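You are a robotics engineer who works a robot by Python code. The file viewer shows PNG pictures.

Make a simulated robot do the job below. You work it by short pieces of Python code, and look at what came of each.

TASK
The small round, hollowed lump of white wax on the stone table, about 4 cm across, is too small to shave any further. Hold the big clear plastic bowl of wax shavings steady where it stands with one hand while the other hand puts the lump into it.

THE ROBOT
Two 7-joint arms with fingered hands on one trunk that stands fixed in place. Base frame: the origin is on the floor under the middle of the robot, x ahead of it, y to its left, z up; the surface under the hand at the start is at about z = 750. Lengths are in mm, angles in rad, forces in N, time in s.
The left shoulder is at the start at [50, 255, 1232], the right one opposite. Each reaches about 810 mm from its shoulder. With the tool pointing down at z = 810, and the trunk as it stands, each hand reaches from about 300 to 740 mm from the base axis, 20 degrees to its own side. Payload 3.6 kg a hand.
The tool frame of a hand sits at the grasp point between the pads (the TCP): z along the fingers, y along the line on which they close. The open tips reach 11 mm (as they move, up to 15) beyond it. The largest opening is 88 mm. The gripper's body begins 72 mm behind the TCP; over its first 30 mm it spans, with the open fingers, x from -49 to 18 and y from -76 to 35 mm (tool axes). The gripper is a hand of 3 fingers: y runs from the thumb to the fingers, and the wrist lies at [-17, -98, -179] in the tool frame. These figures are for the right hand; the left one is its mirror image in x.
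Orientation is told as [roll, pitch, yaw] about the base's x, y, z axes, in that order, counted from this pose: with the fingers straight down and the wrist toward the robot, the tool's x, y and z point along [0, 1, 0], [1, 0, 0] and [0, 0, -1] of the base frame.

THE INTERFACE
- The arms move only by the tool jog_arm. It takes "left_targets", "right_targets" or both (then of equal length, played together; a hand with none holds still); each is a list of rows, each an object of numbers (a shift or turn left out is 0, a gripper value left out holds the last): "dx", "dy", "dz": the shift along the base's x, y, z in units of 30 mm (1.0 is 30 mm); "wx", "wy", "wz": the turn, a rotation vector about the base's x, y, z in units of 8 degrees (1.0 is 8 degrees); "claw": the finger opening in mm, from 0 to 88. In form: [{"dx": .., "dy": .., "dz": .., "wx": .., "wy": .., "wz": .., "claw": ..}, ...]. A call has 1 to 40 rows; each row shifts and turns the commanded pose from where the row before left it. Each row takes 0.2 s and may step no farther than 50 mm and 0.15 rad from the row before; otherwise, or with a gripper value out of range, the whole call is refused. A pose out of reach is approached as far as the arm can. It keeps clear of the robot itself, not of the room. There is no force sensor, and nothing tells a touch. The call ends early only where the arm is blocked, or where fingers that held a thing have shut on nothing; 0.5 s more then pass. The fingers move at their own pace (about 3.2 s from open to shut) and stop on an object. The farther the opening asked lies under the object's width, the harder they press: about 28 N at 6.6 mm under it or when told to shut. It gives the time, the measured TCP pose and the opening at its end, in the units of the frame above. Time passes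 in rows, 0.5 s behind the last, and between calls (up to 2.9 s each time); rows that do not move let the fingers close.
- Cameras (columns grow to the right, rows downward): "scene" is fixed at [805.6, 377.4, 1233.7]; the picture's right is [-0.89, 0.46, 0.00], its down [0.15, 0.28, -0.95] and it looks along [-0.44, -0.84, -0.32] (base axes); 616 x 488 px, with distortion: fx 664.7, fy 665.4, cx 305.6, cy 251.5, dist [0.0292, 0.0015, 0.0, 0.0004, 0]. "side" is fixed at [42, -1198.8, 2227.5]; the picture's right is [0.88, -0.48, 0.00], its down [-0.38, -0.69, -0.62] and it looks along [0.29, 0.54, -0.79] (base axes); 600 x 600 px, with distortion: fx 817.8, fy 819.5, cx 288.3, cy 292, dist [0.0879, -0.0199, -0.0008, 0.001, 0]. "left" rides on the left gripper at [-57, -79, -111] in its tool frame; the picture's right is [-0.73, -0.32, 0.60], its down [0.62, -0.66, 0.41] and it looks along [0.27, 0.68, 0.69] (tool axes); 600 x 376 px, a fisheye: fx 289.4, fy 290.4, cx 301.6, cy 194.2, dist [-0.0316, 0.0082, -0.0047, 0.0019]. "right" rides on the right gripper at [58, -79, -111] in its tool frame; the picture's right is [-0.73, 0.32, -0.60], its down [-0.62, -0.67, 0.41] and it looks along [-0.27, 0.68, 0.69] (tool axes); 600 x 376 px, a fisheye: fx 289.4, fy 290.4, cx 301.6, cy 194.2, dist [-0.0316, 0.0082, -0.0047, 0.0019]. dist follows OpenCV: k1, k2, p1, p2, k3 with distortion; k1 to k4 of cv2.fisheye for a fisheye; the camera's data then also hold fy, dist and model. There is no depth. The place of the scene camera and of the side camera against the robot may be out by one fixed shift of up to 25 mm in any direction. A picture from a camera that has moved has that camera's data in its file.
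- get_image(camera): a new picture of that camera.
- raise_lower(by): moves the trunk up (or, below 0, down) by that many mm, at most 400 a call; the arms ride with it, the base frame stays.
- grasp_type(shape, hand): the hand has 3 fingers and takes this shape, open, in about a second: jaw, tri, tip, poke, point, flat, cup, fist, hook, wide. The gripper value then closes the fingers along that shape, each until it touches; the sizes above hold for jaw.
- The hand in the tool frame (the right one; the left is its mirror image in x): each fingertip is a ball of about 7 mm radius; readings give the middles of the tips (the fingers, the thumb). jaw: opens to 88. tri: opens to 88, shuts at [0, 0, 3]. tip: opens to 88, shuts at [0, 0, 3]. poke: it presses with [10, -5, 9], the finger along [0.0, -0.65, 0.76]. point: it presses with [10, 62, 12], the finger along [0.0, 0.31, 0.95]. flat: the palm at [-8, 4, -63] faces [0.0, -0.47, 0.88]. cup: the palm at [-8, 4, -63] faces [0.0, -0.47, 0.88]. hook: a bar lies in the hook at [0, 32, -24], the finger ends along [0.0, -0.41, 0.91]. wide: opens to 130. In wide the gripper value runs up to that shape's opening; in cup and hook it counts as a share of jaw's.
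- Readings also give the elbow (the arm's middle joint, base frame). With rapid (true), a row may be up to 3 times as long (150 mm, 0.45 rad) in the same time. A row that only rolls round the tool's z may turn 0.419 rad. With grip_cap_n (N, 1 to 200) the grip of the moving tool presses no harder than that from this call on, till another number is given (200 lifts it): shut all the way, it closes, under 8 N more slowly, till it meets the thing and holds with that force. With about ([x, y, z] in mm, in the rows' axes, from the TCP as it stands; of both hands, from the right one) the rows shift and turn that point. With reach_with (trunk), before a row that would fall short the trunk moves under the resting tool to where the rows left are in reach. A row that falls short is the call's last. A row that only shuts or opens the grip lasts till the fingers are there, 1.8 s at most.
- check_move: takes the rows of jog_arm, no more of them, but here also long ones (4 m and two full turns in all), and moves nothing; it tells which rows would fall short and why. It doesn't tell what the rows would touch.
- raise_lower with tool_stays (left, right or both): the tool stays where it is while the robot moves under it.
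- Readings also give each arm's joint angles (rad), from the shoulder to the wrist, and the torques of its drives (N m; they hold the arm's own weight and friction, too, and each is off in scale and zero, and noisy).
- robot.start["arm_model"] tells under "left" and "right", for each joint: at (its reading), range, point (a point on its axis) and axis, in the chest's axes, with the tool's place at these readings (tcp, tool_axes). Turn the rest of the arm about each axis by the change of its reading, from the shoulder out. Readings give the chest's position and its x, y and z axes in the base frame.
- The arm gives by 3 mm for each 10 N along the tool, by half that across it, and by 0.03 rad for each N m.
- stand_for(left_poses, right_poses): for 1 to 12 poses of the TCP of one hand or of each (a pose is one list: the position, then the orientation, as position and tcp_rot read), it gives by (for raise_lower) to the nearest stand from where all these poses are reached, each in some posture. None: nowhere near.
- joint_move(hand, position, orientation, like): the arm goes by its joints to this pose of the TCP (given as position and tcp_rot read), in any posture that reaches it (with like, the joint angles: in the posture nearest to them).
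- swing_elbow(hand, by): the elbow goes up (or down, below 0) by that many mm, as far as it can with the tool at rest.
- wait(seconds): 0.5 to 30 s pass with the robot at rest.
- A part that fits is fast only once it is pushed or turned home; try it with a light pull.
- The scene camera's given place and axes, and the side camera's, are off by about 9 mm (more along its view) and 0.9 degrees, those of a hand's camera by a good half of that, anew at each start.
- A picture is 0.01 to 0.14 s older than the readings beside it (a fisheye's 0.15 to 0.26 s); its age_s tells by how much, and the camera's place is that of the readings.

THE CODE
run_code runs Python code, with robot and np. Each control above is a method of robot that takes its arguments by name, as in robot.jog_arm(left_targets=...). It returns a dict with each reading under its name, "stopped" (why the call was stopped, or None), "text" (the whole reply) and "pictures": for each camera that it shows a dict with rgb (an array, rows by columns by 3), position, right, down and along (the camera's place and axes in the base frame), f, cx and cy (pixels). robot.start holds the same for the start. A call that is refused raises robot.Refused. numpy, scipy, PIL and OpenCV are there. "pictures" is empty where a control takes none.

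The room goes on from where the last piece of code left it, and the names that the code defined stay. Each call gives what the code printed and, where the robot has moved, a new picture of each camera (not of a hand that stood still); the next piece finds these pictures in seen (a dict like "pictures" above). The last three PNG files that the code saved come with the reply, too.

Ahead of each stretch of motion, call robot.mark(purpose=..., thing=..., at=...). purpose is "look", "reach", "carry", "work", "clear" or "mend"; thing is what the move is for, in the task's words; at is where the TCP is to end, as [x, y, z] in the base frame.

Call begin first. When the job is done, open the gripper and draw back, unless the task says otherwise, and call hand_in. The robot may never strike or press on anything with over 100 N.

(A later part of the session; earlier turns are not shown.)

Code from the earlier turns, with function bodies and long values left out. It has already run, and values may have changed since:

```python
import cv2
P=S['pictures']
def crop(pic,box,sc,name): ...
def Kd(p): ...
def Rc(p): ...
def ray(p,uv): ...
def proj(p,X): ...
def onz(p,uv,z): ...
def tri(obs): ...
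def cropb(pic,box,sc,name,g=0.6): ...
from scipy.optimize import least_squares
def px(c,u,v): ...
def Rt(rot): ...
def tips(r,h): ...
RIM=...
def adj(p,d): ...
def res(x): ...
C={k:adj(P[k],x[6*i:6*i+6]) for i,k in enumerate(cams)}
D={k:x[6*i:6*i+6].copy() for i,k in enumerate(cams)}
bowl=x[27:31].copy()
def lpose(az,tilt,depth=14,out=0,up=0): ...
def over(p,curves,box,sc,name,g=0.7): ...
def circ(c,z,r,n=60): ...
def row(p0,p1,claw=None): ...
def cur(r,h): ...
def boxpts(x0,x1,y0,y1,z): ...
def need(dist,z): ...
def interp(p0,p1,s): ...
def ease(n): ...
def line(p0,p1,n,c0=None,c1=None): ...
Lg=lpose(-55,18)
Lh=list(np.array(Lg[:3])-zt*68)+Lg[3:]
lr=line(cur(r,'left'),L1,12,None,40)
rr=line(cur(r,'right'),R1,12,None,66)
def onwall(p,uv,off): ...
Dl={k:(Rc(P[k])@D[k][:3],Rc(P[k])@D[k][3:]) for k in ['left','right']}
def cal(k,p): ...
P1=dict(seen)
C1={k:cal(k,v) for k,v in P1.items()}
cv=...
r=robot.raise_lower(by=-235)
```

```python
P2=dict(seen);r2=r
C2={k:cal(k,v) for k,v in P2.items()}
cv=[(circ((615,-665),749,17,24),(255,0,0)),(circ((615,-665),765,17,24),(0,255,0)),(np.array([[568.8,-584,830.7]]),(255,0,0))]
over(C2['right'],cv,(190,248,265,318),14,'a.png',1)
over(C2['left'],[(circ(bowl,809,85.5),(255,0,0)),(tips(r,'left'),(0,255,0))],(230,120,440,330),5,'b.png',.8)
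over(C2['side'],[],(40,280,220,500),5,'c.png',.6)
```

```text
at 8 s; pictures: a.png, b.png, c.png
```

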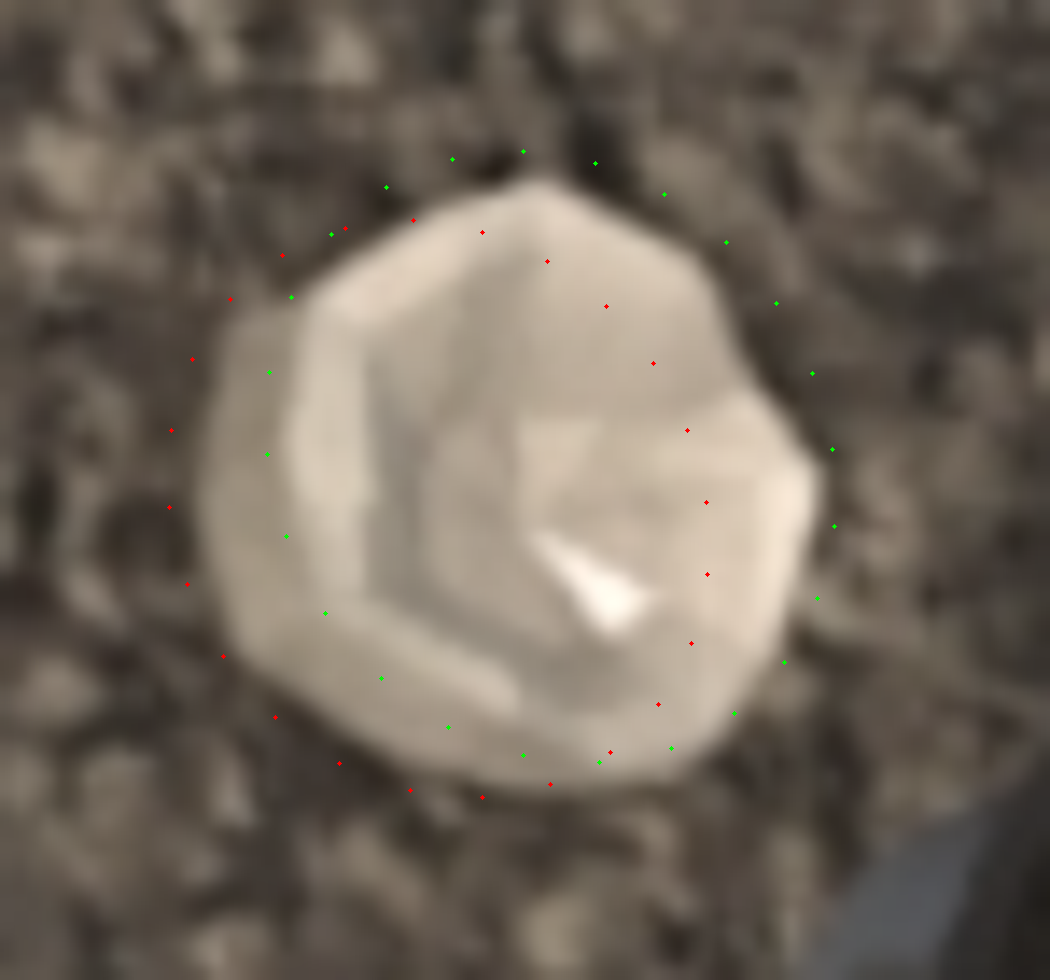

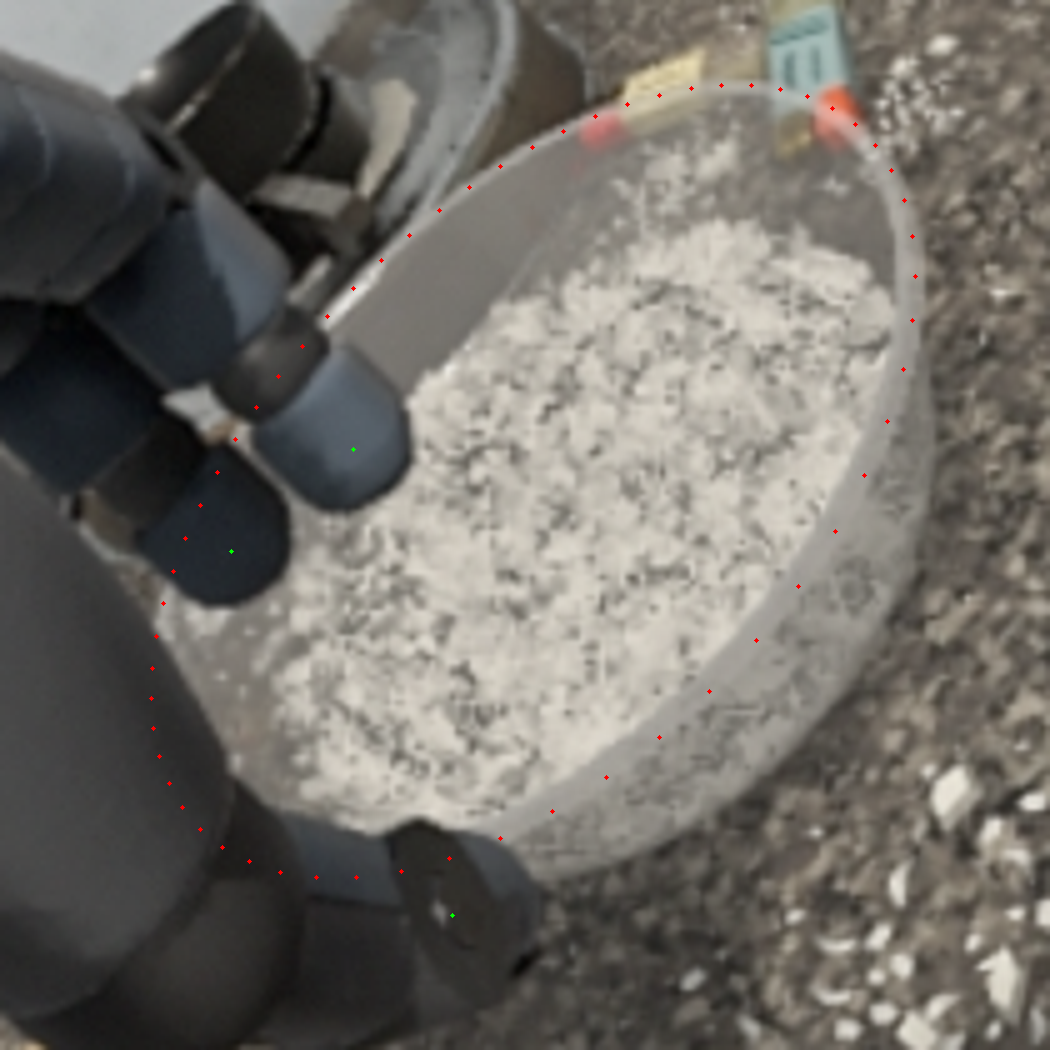

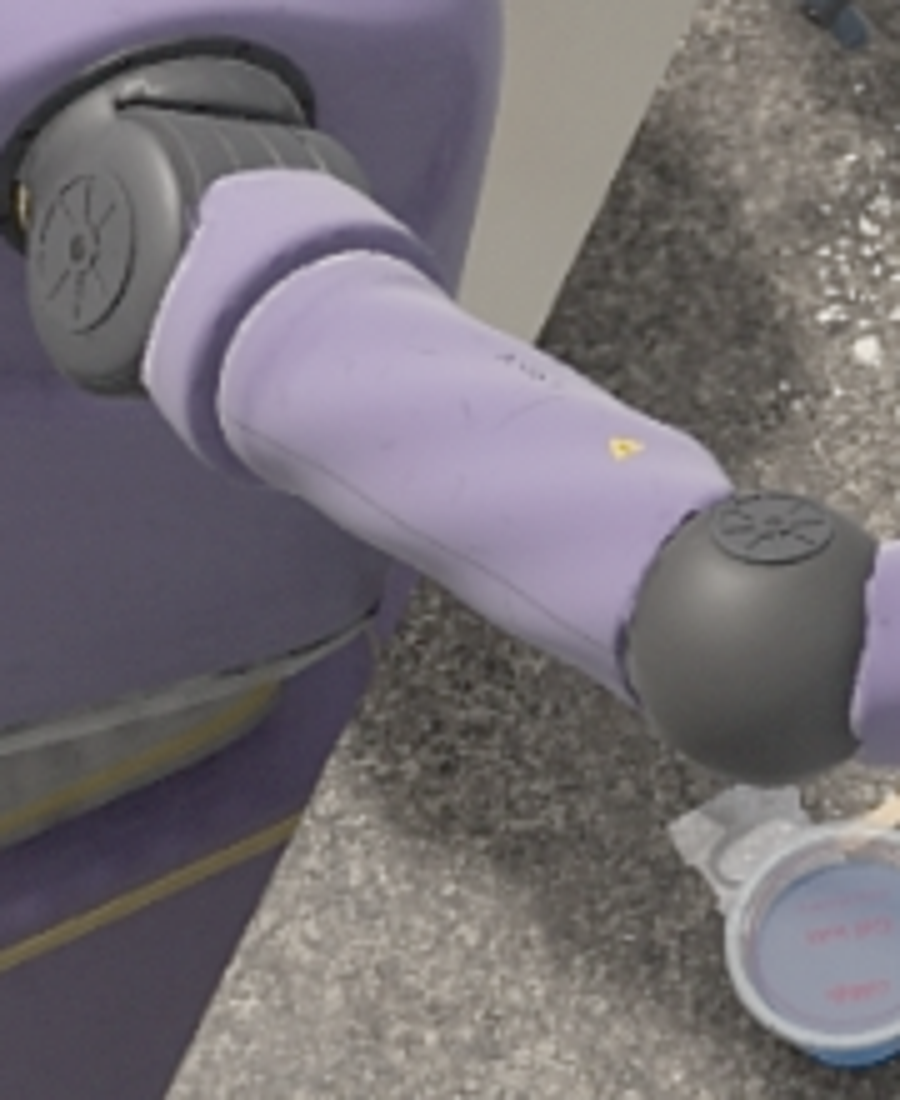

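```python
vs=[(538,180),(700,262),(745,385),(820,470),(780,640),(690,765),(520,740),(310,570),(290,440),(305,295),(430,212)]
for v in vs:
    uv=np.array([190+v[0]/14-.5,248+v[1]/14-.5])
    q=onz(C2['right'],uv,763)-[615,-665,0]
    s=[((proj(C1['scene'],onz(C2['right'],uv,z))+.5-[110,290])*20).round() for z in (756,760,764,768)]
    print(v,q[:2],round(np.degrees(np.arctan2(q[1],q[0]))),round(np.hypot(*q[:2]),1),s)
over(C2['side'],[],(385,435,430,480),18,'a.png',1)
over(C2['left'],[],(325,55,385,110),16,'b.png',.8)
over(C1['left'],[],(390,138,440,188),18,'c.png',.8)
```

```text
(538, 180) [15.81  2.49] 9 16.0 [array([252., 432.]), array([271., 391.]), array([291., 350.]), array([310., 309.])]
(700, 262) [13.87 -7.96] -30 16.0 [array([249., 378.]), array([268., 338.]), array([287., 299.]), array([306., 259.])]
(745, 385) [  7.44 -11.59] -57 13.8 [array([320., 346.]), array([337., 308.]), array([355., 269.]), array([373., 230.])]
(820, 470) [  3.66 -16.8 ] -78 17.2 [array([353., 314.]), array([370., 276.]), array([387., 238.]), array([404., 200.])]
(780, 640) [ -6.73 -15.34] -114 16.8 [array([486., 297.]), array([501., 260.]), array([516., 222.]), array([531., 184.])]
(690, 765) [-14.98 -10.63] -145 18.4 [array([602., 300.]), array([615., 263.]), array([628., 225.]), array([640., 187.])]
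(520, 740) [-15.77  -0.54] -178 15.8 [array([642., 344.]), array([654., 306.]), array([666., 267.]), array([678., 228.])]
(310, 570) [-9.44 12.48] 127 15.6 [array([602., 420.]), array([615., 379.]), array([628., 339.]), array([641., 298.])]
(290, 440) [-2.74 14.61] 101 14.9 [array([523., 446.]), array([538., 404.]), array([552., 363.]), array([566., 322.])]
(305, 295) [ 5.39 14.99] 70 15.9 [array([421., 467.]), array([437., 425.]), array([453., 383.]), array([470., 341.])]
(430, 212) [12.1   8.57] 35 14.8 [array([317., 452.]), array([335., 410.]), array([353., 369.]), array([371., 327.])]
at 8 s; pictures: a.png, b.png, c.png
```

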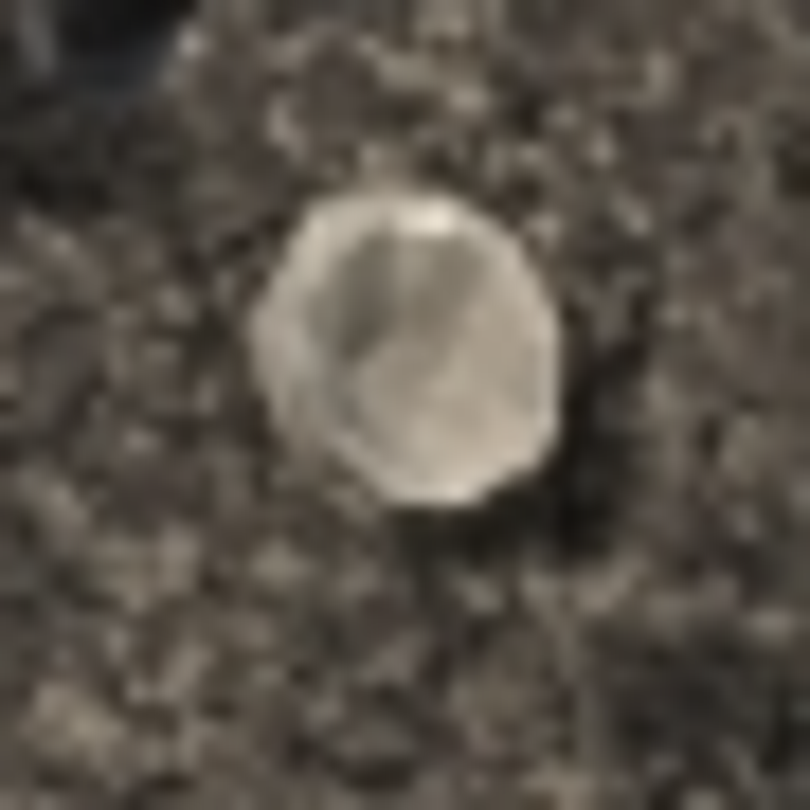

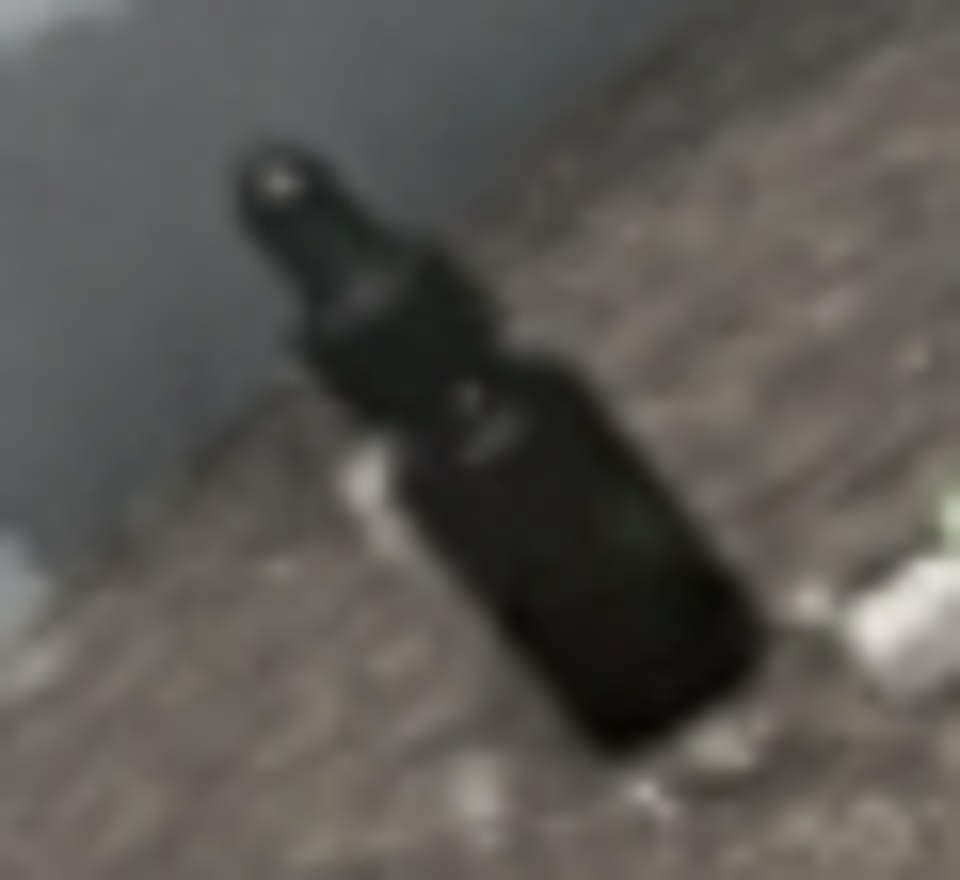

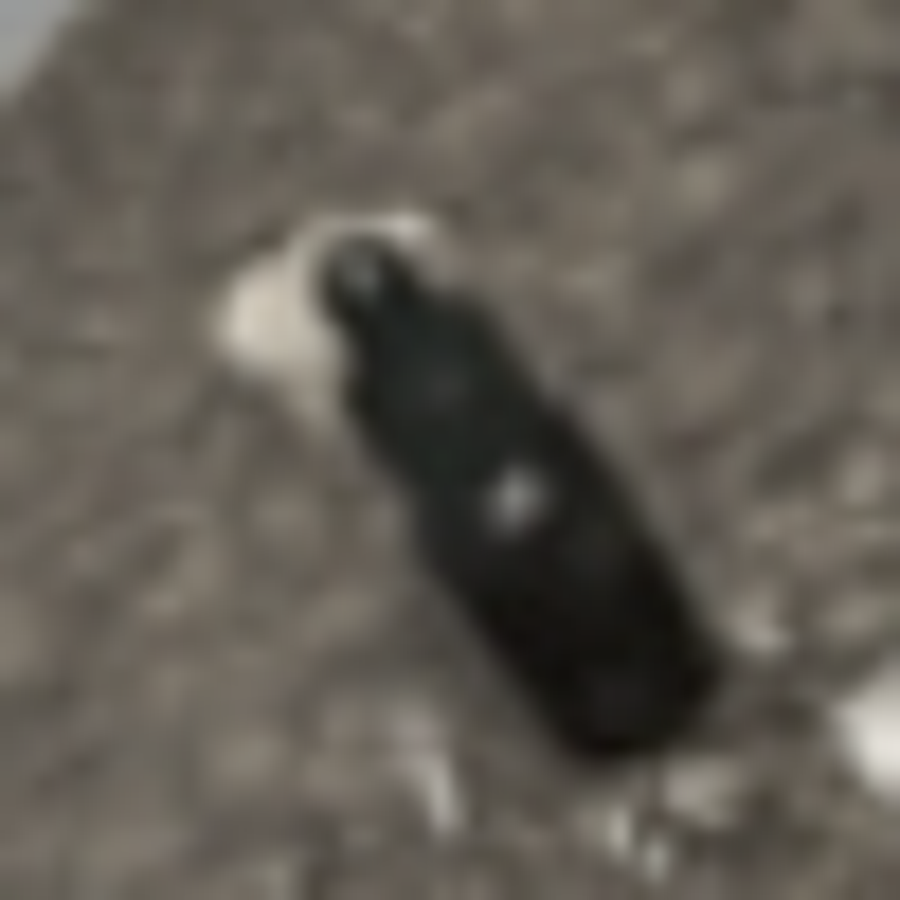

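```python
sil=[(C2['left'],(230+u/5-.5,120+v/5-.5)) for u,v in [(930,380),(936,450),(918,560),(880,640),(820,715),(740,785),(650,845),(560,878)]]
sil+=[(C['scene'],(210+u/6-.5,325+v/6-.5)) for u,v in [(155,430),(172,480),(205,540),(260,600),(340,655),(898,435),(880,485),(840,545),(780,605),(700,655)]]
for z in [806,803,800,797,794,790,785,780,770,760,752]:
    rs=np.array([np.hypot(*(onz(p,uv,z)[:2]-bowl[:2])) for p,uv in sil])
    print(z,rs[:8].min().round(1),rs[8:13].min().round(1),rs[13:].min().round(1))
# rim refit with the two later left pictures
ob=[(C2['left'],(230+u/5-.5,120+v/5-.5)) for u,v in [(440,208),(563,130),(720,87),(870,145),(910,275),(884,420),(800,590),(665,742),(555,815)]]
ob+=[(C1['left'],(360+u/7-.5,230+v/7-.5)) for u,v in [(580,128),(760,185),(864,400),(762,668),(565,864),(400,890),(215,822),(121,590),(190,358),(390,175)]]
ob+=[(C[px(*o)[0]],px(*o)[1]) for o in RIM]
s=least_squares(lambda b:[np.hypot(*(onz(p,uv,b[2])[:2]-b[:2]))-b[3] for p,uv in ob],bowl);print(s.x,s.fun[:19])
```

```text
806 88.4 85.2 86.2
803 86.4 83.0 83.9
800 84.4 81.1 81.9
797 82.5 79.4 80.1
794 80.8 78.0 78.5
790 78.6 76.6 76.9
785 76.1 75.6 75.6
780 74.0 74.1 74.3
770 67.6 70.0 69.3
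760 59.1 63.2 62.0
752 52.3 55.7 54.1
[ 503.77 -275.18  808.94   85.37] [ 0.78  0.63 -0.17 -0.23 -0.49 -0.28  0.9   1.69  0.99 -1.3  -0.24 -0.78
 -5.9   0.73  0.01  0.52 -0.34  0.48 -0.7 ]
at 8 s; pictures: none, as the robot has not moved
```

```python
bc=np.array([503.6,-275.2]);az=np.radians(-55);u=np.array([np.cos(az),np.sin(az)])
Lg=list(bc-u*77.5)+[797,0,np.radians(-16),az]
Rg=[615,-665.3,763,0,0,np.radians(-20)]
lr=line(cur(r,'left'),Lg,8,40,26);rr=line(cur(r,'right'),Rg,8,66,54)
ck=robot.check_move(left_targets=lr,right_targets=rr)['text'];print(ck)
if 'every row' in ck:
    robot.mark(purpose='reach',thing='rim of the big clear plastic bowl (left hand) and small lump of white wax (right hand)',at=[float(v) for v in Lg[:3]])
    r=robot.jog_arm(left_targets=lr,right_targets=rr)
    print(r['text']);print(np.array(Lg),tips(r,'left'),tips(r,'right'))
```

```text
every row is in reach
left fingertips at the last pose, as now bent (base frame): [[466.0, -239.0, 801.0], [483.0, -228.0, 801.0], [444.0, -190.0, 787.0]]
right fingertips at the last pose, as now bent (base frame): [[654.0, -668.0, 760.0], [647.0, -687.0, 760.0], [575.0, -650.0, 761.0]]
time: 11.1
left_position: [460.0, -210.8, 795.5]
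left_tcp_rot: [-0.001, -0.28, -0.961]
left_opening: 26.6
left_shape: jaw
left_fingertips: [[-10.9, 20.2, 3.2], [9.8, 19.5, 2.9], [0.4, -20.8, 2.1]]
left_joint angles: [1.452, -0.098, -1.37, 1.784, 0.52, -1.225, 0.833]
left_joint torques: [10.74, -3.22, 5.52, 2.19, -0.38, 0.49, 0.05]
left_elbow: [415.0, 194.9, 866.7]
right_position: [613.8, -664.3, 763.5]
right_tcp_rot: [0.005, 0.0, -0.345]
right_opening: 53.7
right_shape: jaw
right_fingertips: [[9.9, 33.8, 3.1], [-9.8, 34.1, 2.9], [0.0, -34.8, 1.1]]
right_joint angles: [-0.688, 1.957, 0.48, 1.086, 1.991, -0.56, 0.075]
right_joint torques: [9.77, 6.42, 4.63, -2.36, -0.02, 0.4, 0.04]
right_elbow: [255.7, -539.1, 1035.8]
left joints allow a turn about the tool's z of: [1.92, -1.047]
right joints allow a turn about the tool's z of: [1.745, -0.524]
trunk travel left (down, up): [-135.0, 623.0]
chest position: [120.9, -2.2, 992.8]
chest axes: [[0.9529, 0.0006, -0.3032], [0.0, 1.0, 0.0019], [0.3032, -0.0018, 0.9529]]
[ 459.15 -211.72  797.      0.     -0.28   -0.96] [[ 462.68 -233.68  798.02]
 [ 479.22 -221.21  798.09]
 [ 449.21 -194.66  787.73]] [[ 648.96 -666.4   760.45]
 [ 642.58 -685.04  760.55]
 [ 581.05 -652.53  762.4 ]]
at 11 s; pictures: scene, right, left, side
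```

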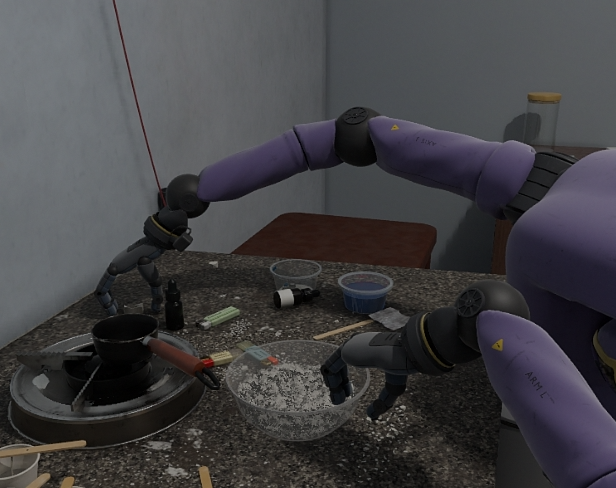

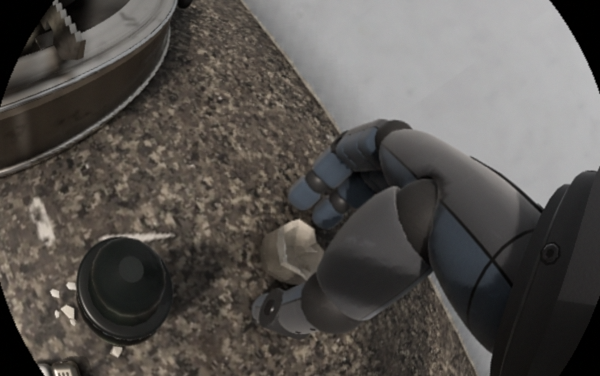

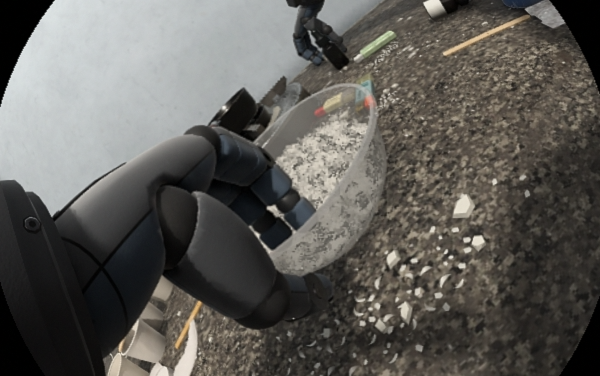

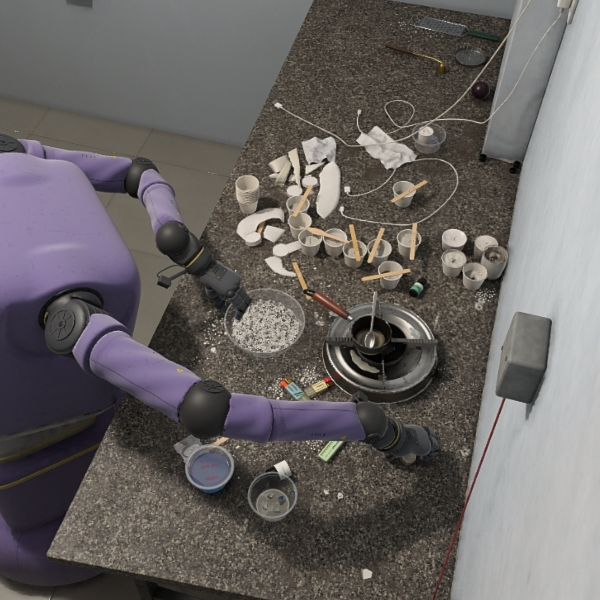

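```python
P3=dict(seen);r3=r
robot.mark(purpose='reach',thing='rim of the big clear plastic bowl (left hand) and small lump of white wax (right hand)',at=[float(v) for v in Lg[:3]])
lr=[{'claw':0.}]*7
rr=[{'dx':0.8/30,'dy':-0.8/30,'dz':-2.2/30,'claw':50.},{'claw':46.}]+[{'claw':0.}]*5
r=robot.jog_arm(left_targets=lr[:5],right_targets=rr[:5],grip_cap_n=10)
print(r['text']);print(tips(r,'left'),tips(r,'right'))
```

```text
time: 12.9
left_position: [460.3, -210.9, 795.2]
left_tcp_rot: [-0.001, -0.28, -0.961]
left_opening: 3.1
left_shape: jaw
left_fingertips: [[-10.5, 9.1, 2.9], [10.1, 9.0, 3.0], [0.5, -7.2, 1.8]]
left_joint angles: [1.452, -0.098, -1.372, 1.784, 0.518, -1.223, 0.833]
left_joint torques: [10.98, -3.58, 5.83, 2.42, -0.37, 0.48, 0.09]
left_elbow: [415.0, 194.9, 866.7]
right_position: [613.9, -664.9, 761.9]
right_tcp_rot: [0.005, -0.001, -0.347]
right_opening: 26.3
right_shape: jaw
right_fingertips: [[9.5, 20.9, 2.9], [-9.8, 20.2, 2.1], [0.7, -18.5, 2.1]]
right_joint angles: [-0.702, 1.958, 0.489, 1.077, 2.0, -0.555, 0.066]
right_joint torques: [9.43, 6.15, 4.2, -2.14, 0.0, 0.3, 0.01]
right_elbow: [257.8, -536.8, 1035.3]
left joints allow a turn about the tool's z of: [1.92, -1.047]
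right joints allow a turn about the tool's z of: [1.571, -0.524]
trunk travel left (down, up): [-135.0, 623.0]
chest position: [121.0, -2.2, 992.8]
chest axes: [[0.9529, 0.0006, -0.3033], [0.0, 1.0, 0.0019], [0.3033, -0.0018, 0.9529]]
[[ 457.16 -224.74  794.94]
 [ 474.01 -212.89  794.79]
 [ 457.03 -205.35  791.48]] [[ 636.79 -663.06  759.07]
 [ 629.57 -680.98  759.77]
 [ 596.75 -657.94  759.79]]
at 13 s; pictures: scene, right, left, side
```

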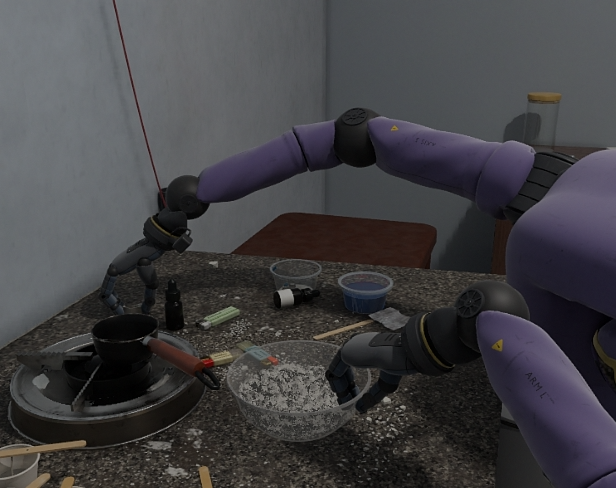

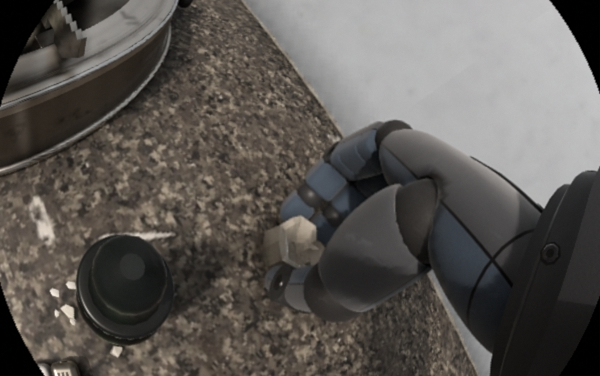

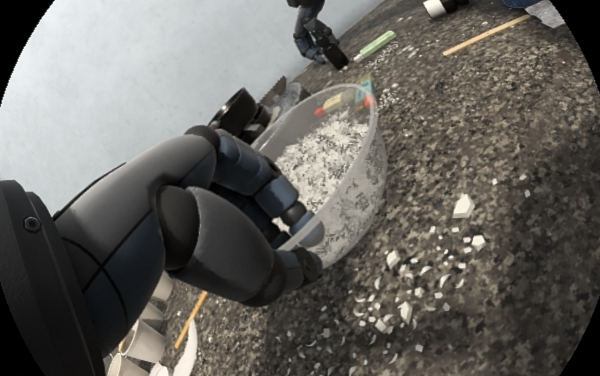

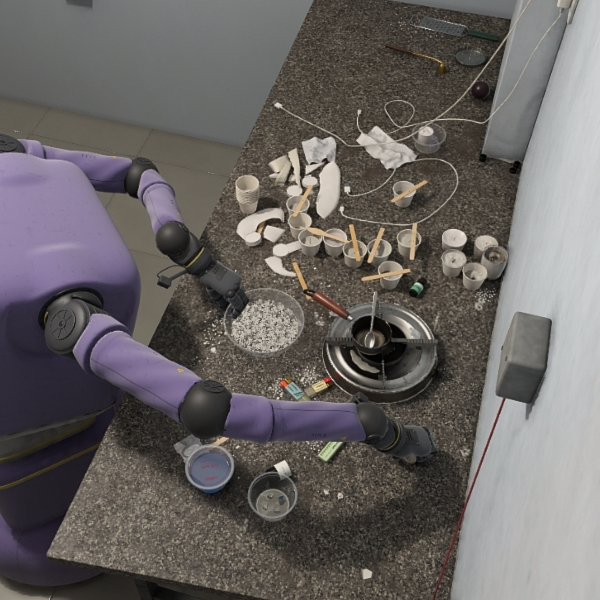

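```python
P4=dict(seen);r4=r
C4={k:cal(k,v) for k,v in P4.items()}
over(C4['right'],[(tips(r,'right'),(0,255,0))],(230,160,370,320),6,'a.png',.7)
over(C4['scene'],[(circ(bowl,809,85.5),(255,0,0))],(210,315,420,455),5,'b.png',.6)
over(C4['left'],[(circ(bowl,809,85.5),(255,0,0))],(220,70,420,310),4,'c.png',.8)
print('pan rim',tri([(C['scene'],np.array([126,326.])),(C['side'],np.array([372,333.])),(C['left'],np.array([517,105.]))]))
from scipy.interpolate import BSpline
def curve(p0,ctrl,p1,n,ra=0.2,rb=0.9):
    c=np.array([p0[:3]]+ctrl+[p1[:3]],float);k=2
    kn=np.r_[[0]*k,np.linspace(0,1,len(c)-k+1),[1]*k]
    X=BSpline(kn,c,k)(np.linspace(0,1,600));L=np.r_[0,np.cumsum(np.linalg.norm(np.diff(X,axis=0),axis=1))];L/=L[-1]
    ps=[]
    for s in ease(n):
        t=np.clip((s-ra)/(rb-ra),0,1)
        ps.append([np.interp(s,L,X[:,i]) for i in range(3)]+interp(p0,p1,t)[3:])
    return ps
Rh=[511,-291,838,0,0,np.radians(15)]
ps=curve(cur(r,'right'),[[614,-665,885],[545,-480,890],[511,-291,885]],Rh,18)
for p in ps:
    cam=np.array(p[:3])+Rt(p[3:])@[58,-79,-111];w=np.array(p[:3])+Rt(p[3:])@[-17,-98,-179]
    print(np.array(p),cam.round(),w.round())
print('left wrist',np.array(r['left_position'])+Rt(r['left_tcp_rot'])@[17,-98,-179])
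rr=[row(ps[i],ps[i+1]) for i in range(len(ps)-1)]
print(robot.check_move(right_targets=rr+[{'dz':-1.4}])['text'])
```

```text
pan rim (array([ 670.8, -429.4,  835.8]), [array([1.1, 2.8]), array([-1.8,  0.5]), array([-0.8, -3.4])])
[ 613.9  -664.9   761.9     0.01   -0.     -0.35] [ 559. -584.  873.] [ 515. -648.  941.]
[ 613.82 -664.68  773.98    0.01   -0.     -0.35] [ 559. -584.  885.] [ 515. -648.  953.]
[ 613.38 -663.47  790.82    0.01   -0.     -0.35] [ 559. -583.  902.] [ 515. -647.  970.]
[ 612.13 -660.08  812.      0.01   -0.     -0.35] [ 557. -579.  923.] [ 514. -644.  991.]
[ 609.26 -652.36  836.33    0.01   -0.     -0.35] [ 554. -571.  948.] [ 511. -636. 1015.]
[ 603.58 -637.08  860.73    0.     -0.     -0.34] [ 548. -557.  972.] [ 505. -622. 1040.]
[ 594.26 -612.09  879.12    0.     -0.     -0.28] [ 534. -535.  990.] [ 495. -602. 1058.]
[ 582.38 -580.23  887.07    0.     -0.     -0.22] [ 517. -507.  998.] [ 483. -576. 1066.]
[ 569.89 -545.7   888.12    0.     -0.     -0.15] [ 500. -477.  999.] [ 470. -548. 1067.]
[ 558.25 -509.96  888.62    0.     -0.     -0.09] [ 484. -446. 1000.] [ 459. -519. 1067.]
[ 547.83 -473.84  888.75    0.     -0.     -0.02] [ 470. -415. 1000.] [ 449. -489. 1068.]
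[ 538.88 -438.21  888.51    0.     -0.      0.04] [ 457. -384. 1000.] [ 442. -460. 1067.]
[ 531.49 -403.94  887.94    0.     -0.      0.11] [ 447. -355.  999.] [ 436. -431. 1067.]
[ 525.55 -371.88  886.88    0.     -0.      0.16] [ 438. -328.  998.] [ 432. -405. 1066.]
[ 520.37 -343.1   883.26    0.     -0.      0.21] [ 431. -303.  994.] [ 428. -381. 1062.]
[ 516.02 -318.88  875.93    0.     -0.      0.26] [ 425. -283.  987.] [ 426. -361. 1055.]
[ 512.85 -301.31  864.19    0.      0.      0.26] [ 422. -266.  975.] [ 423. -343. 1043.]
[ 511.31 -292.73  849.9     0.      0.      0.26] [ 420. -257.  961.] [ 421. -335. 1029.]
[ 511.   -291.    838.      0.      0.      0.26] [ 420. -255.  949.] [ 421. -333. 1017.]
left wrist [392.12 -83.31 940.13]
every row is in reach
right fingertips at the last pose, as now bent (base frame): [[529.0, -276.0, 793.0], [534.0, -295.0, 793.0], [492.0, -294.0, 794.0]]
at 13 s; pictures: scene, side, a.png, b.png, c.png
```

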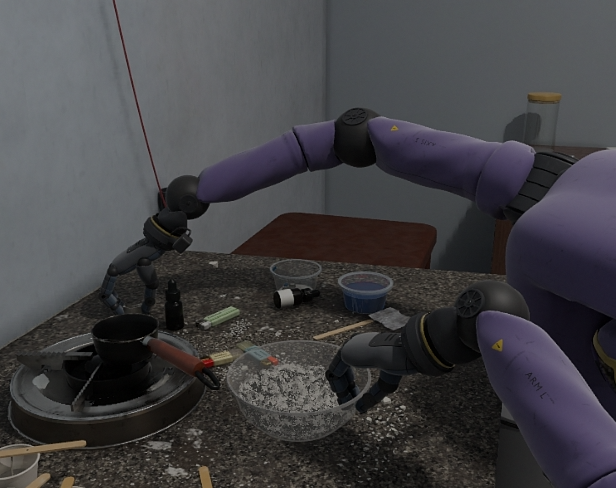

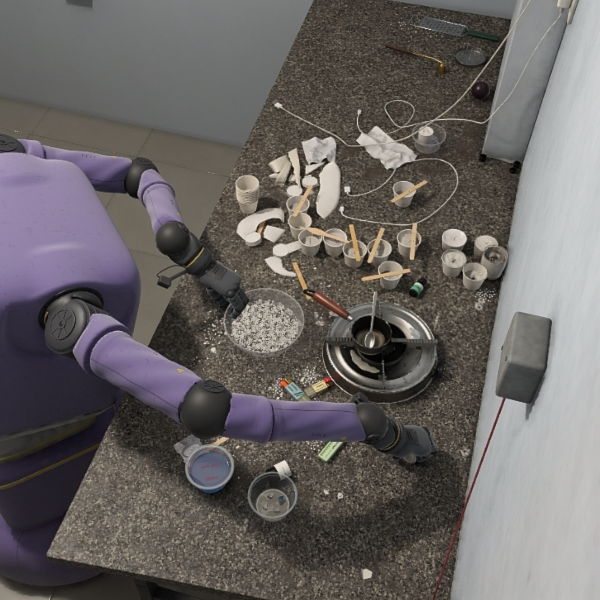

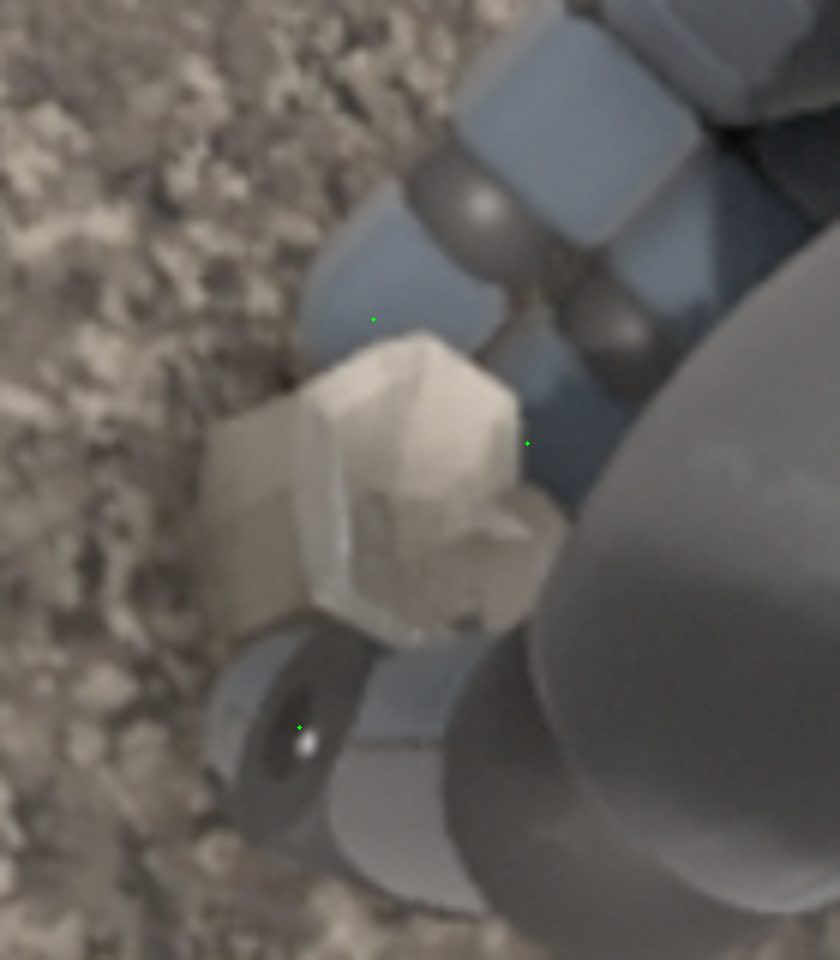

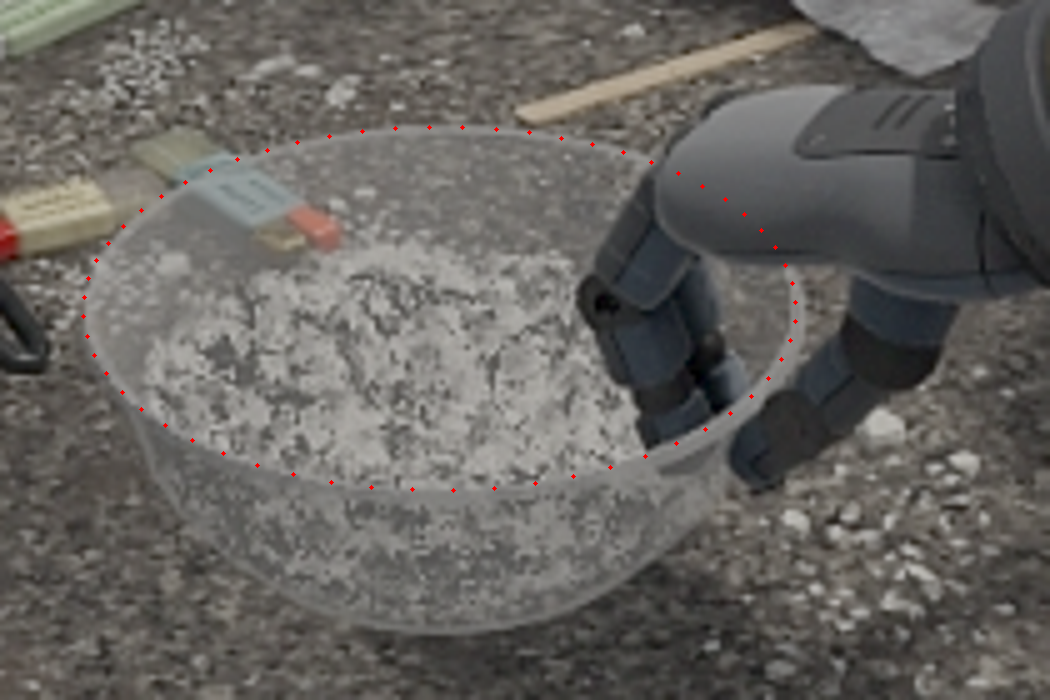

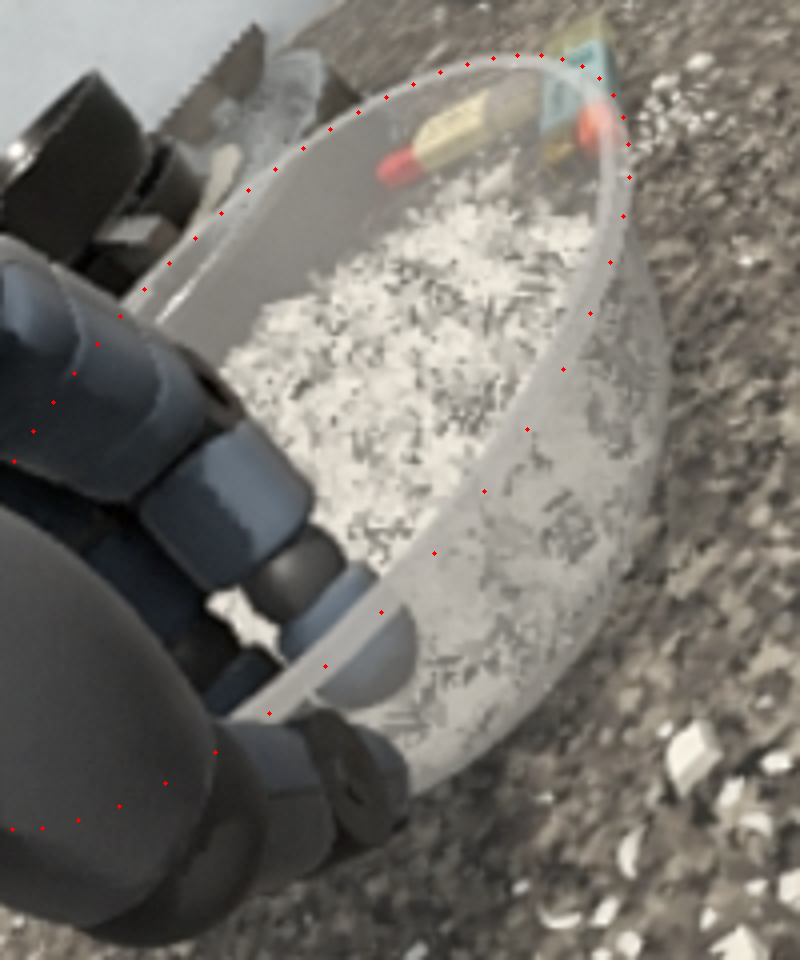

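```python
Rh=[510,-291,828,0,0,np.radians(25)]
ps=curve(cur(r,'right'),[[614,-666,885],[545,-480,885],[510,-291,880]],Rh,19)
rr=[row(ps[i],ps[i+1]) for i in range(len(ps)-1)]
ck=robot.check_move(right_targets=rr+[{'dz':-1.2}])['text'];print(ck)
if 'every row' in ck:
    robot.mark(purpose='carry',thing='small round, hollowed lump of white wax',at=[510,-291,797])
    r=robot.jog_arm(right_targets=rr)
    print(r['text'])
```

```text
every row is in reach
right fingertips at the last pose, as now bent (base frame): [[525.0, -273.0, 789.0], [533.0, -291.0, 789.0], [492.0, -298.0, 790.0]]
time: 18.1
left_position: [460.0, -210.9, 795.2]
left_tcp_rot: [-0.001, -0.28, -0.961]
left_opening: 3.1
left_shape: jaw
left_fingertips: [[-10.5, 9.1, 2.9], [10.1, 9.0, 3.0], [0.5, -7.2, 1.8]]
left_joint angles: [1.452, -0.099, -1.372, 1.782, 0.52, -1.223, 0.831]
left_joint torques: [11.46, -3.06, 5.58, 2.58, -0.52, 0.53, 0.11]
left_elbow: [417.6, 195.6, 866.7]
right_position: [508.8, -292.0, 826.9]
right_tcp_rot: [0.0, 0.001, 0.432]
right_opening: 26.2
right_shape: jaw
right_fingertips: [[9.5, 20.9, 2.9], [-9.8, 20.2, 2.1], [0.7, -18.5, 2.1]]
right_joint angles: [-0.168, 2.002, 0.386, 2.285, 1.374, -0.674, 0.675]
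right_joint torques: [6.91, 6.83, 5.23, -1.72, -0.23, 0.51, -0.03]
right_elbow: [222.4, -533.3, 1099.0]
right joints allow a turn about the tool's z of: [2.269, -3.491]
trunk travel left (down, up): [-135.0, 623.0]
chest position: [120.8, -1.7, 992.8]
chest axes: [[0.9529, 0.0004, -0.3032], [0.0, 1.0, 0.0015], [0.3032, -0.0014, 0.9529]]
at 18 s; pictures: scene, right, side
```

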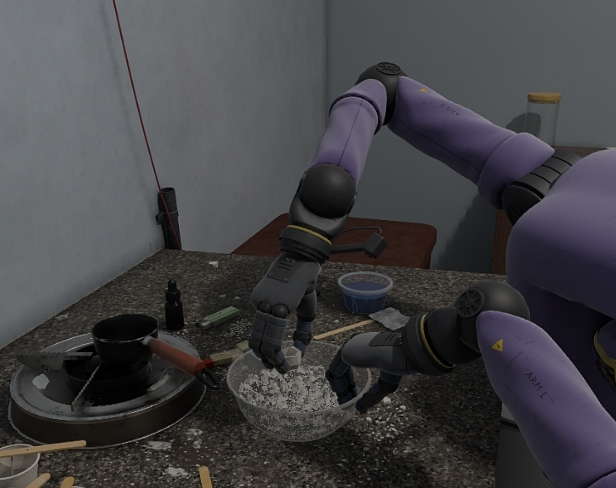

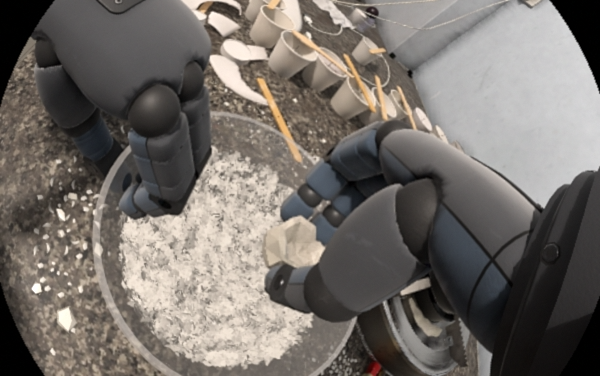

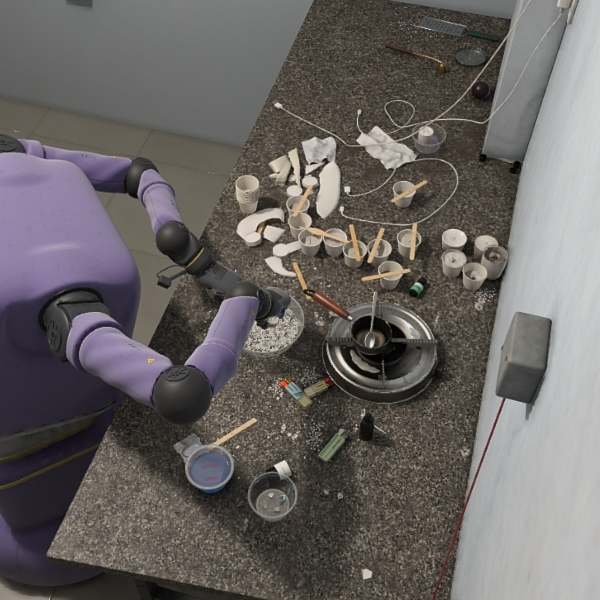

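```python
P5=dict(seen);C5={k:cal(k,v) for k,v in P5.items()}
def patch(p,c,z,h=20):
    g=np.arange(-h,h+.1,1.);X,Y=np.meshgrid(g,g)
    uv=proj(p,np.c_[X.ravel()+c[0],Y.ravel()+c[1],np.full(X.size,z)]).astype(np.float32)
    a=cv2.remap(p['rgb'].astype(np.float32).mean(2),uv[:,0].reshape(X.shape),uv[:,1].reshape(X.shape),cv2.INTER_LINEAR)
    a=cv2.GaussianBlur(a,(0,0),1.3)-cv2.GaussianBlur(a,(0,0),6)
    return a
for c in [(508,-288),(490,-300),(480,-280)]:
  for nm,a,b in [('r0-l0',C['right'],C['left']),('r0-l1',C['right'],C1['left']),('l1-l2',C1['left'],C2['left']),('sc-l1',C['scene'],C1['left']),('r0-r5',C['right'],C5['right']),('l1-r5',C1['left'],C5['right'])]:
    zs=np.arange(770,802);sc=[np.corrcoef(patch(a,c,z).ravel(),patch(b,c,z).ravel())[0,1] for z in zs]
    print(c,nm,zs[np.argmax(sc)],round(max(sc),2))
over(C5['scene'],[(tips(r,'right'),(0,255,0))],(210,290,420,455),5,'b.png',.6)
```

```text
(508, -288) r0-l0 781 0.61
(508, -288) r0-l1 780 0.73
(508, -288) l1-l2 783 0.55
(508, -288) sc-l1 783 0.43
(508, -288) r0-r5 770 0.42
(508, -288) l1-r5 788 0.15
(490, -300) r0-l0 782 0.65
(490, -300) r0-l1 780 0.7
(490, -300) l1-l2 784 0.56
(490, -300) sc-l1 784 0.35
(490, -300) r0-r5 772 0.66
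(490, -300) l1-r5 793 0.34
(480, -280) r0-l0 782 0.67
(480, -280) r0-l1 780 0.69
(480, -280) l1-l2 785 0.66
(480, -280) sc-l1 783 0.39
(480, -280) r0-r5 772 0.56
(480, -280) l1-r5 788 0.76
at 18 s; pictures: b.png
```

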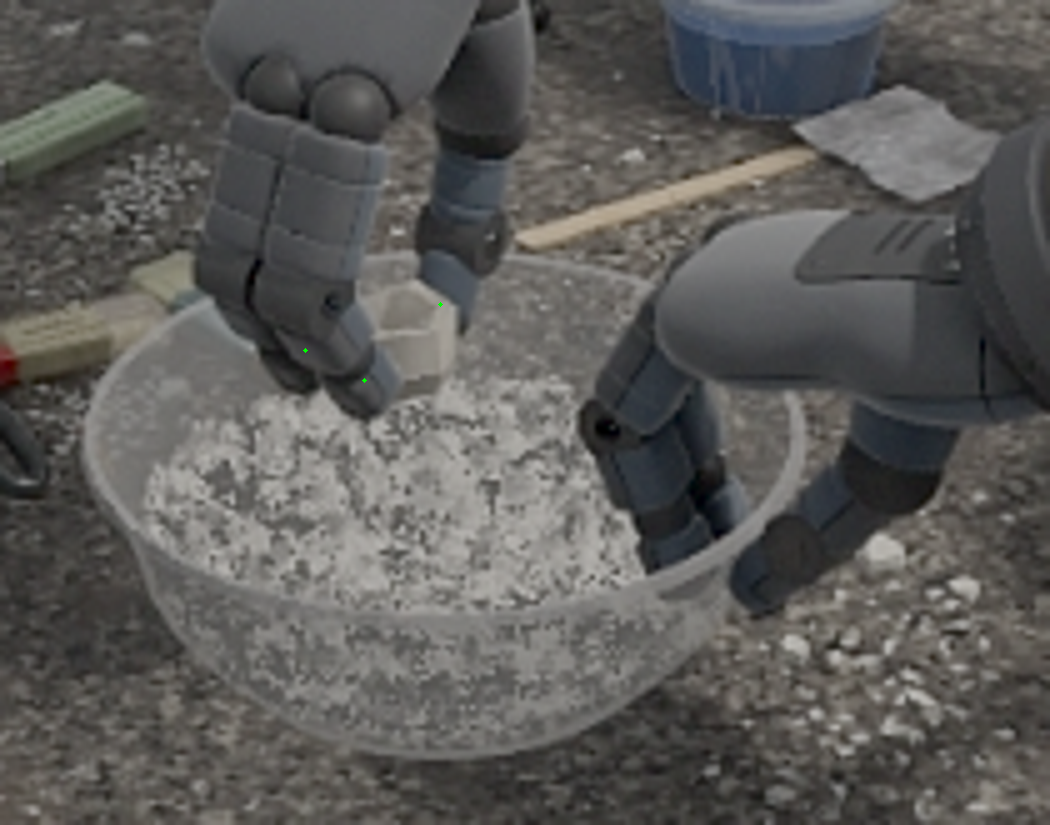

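```python
Rp=[509,-290,795,0,0,np.radians(25)]
robot.mark(purpose='carry',thing='small round, hollowed lump of white wax',at=Rp[:3])
r=robot.jog_arm(right_targets=line(cur(r,'right'),Rp,5))
print(r['stopped'],r['right_position'],r['right_opening'],r['right_joint torques'],r['left_opening'])
if r['stopped'] is None and r['right_position'][2]<800:
    robot.mark(purpose='clear',thing='small round, hollowed lump of white wax',at=Rp[:3])
    r=robot.jog_arm(right_targets=[{'claw':48.}])
    print(r['text'])
```

```text
None [510.5, -288.1, 796.9] 24.8 [7.27, 6.53, 5.19, -0.97, -0.1, 0.33, -0.02] 3.1
time: 20.7
left_position: [460.0, -210.9, 795.2]
left_tcp_rot: [-0.001, -0.28, -0.961]
left_opening: 3.1
left_shape: jaw
left_fingertips: [[-10.5, 9.1, 2.9], [10.1, 9.0, 3.0], [0.5, -7.2, 1.8]]
left_joint angles: [1.452, -0.099, -1.372, 1.782, 0.52, -1.223, 0.831]
left_joint torques: [11.34, -3.42, 5.48, 2.54, -0.48, 0.51, 0.16]
left_elbow: [417.6, 195.6, 866.7]
right_position: [509.9, -288.3, 796.6]
right_tcp_rot: [-0.002, 0.001, 0.432]
right_opening: 47.2
right_shape: jaw
right_fingertips: [[10.3, 30.9, 3.7], [-10.5, 31.5, 4.4], [0.3, -32.6, 2.5]]
right_joint angles: [-0.284, 2.012, 0.389, 2.285, 1.213, -0.621, 0.785]
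right_joint torques: [7.72, 5.83, 5.3, -0.94, -0.14, 0.35, -0.01]
right_elbow: [236.1, -532.3, 1091.9]
right joints allow a turn about the tool's z of: [2.269, -0.175]
trunk travel left (down, up): [-135.0, 623.0]
chest position: [120.9, -1.7, 992.8]
chest axes: [[0.9529, 0.0004, -0.3032], [0.0, 1.0, 0.0014], [0.3032, -0.0014, 0.9529]]
at 21 s; pictures: scene, right, side
```

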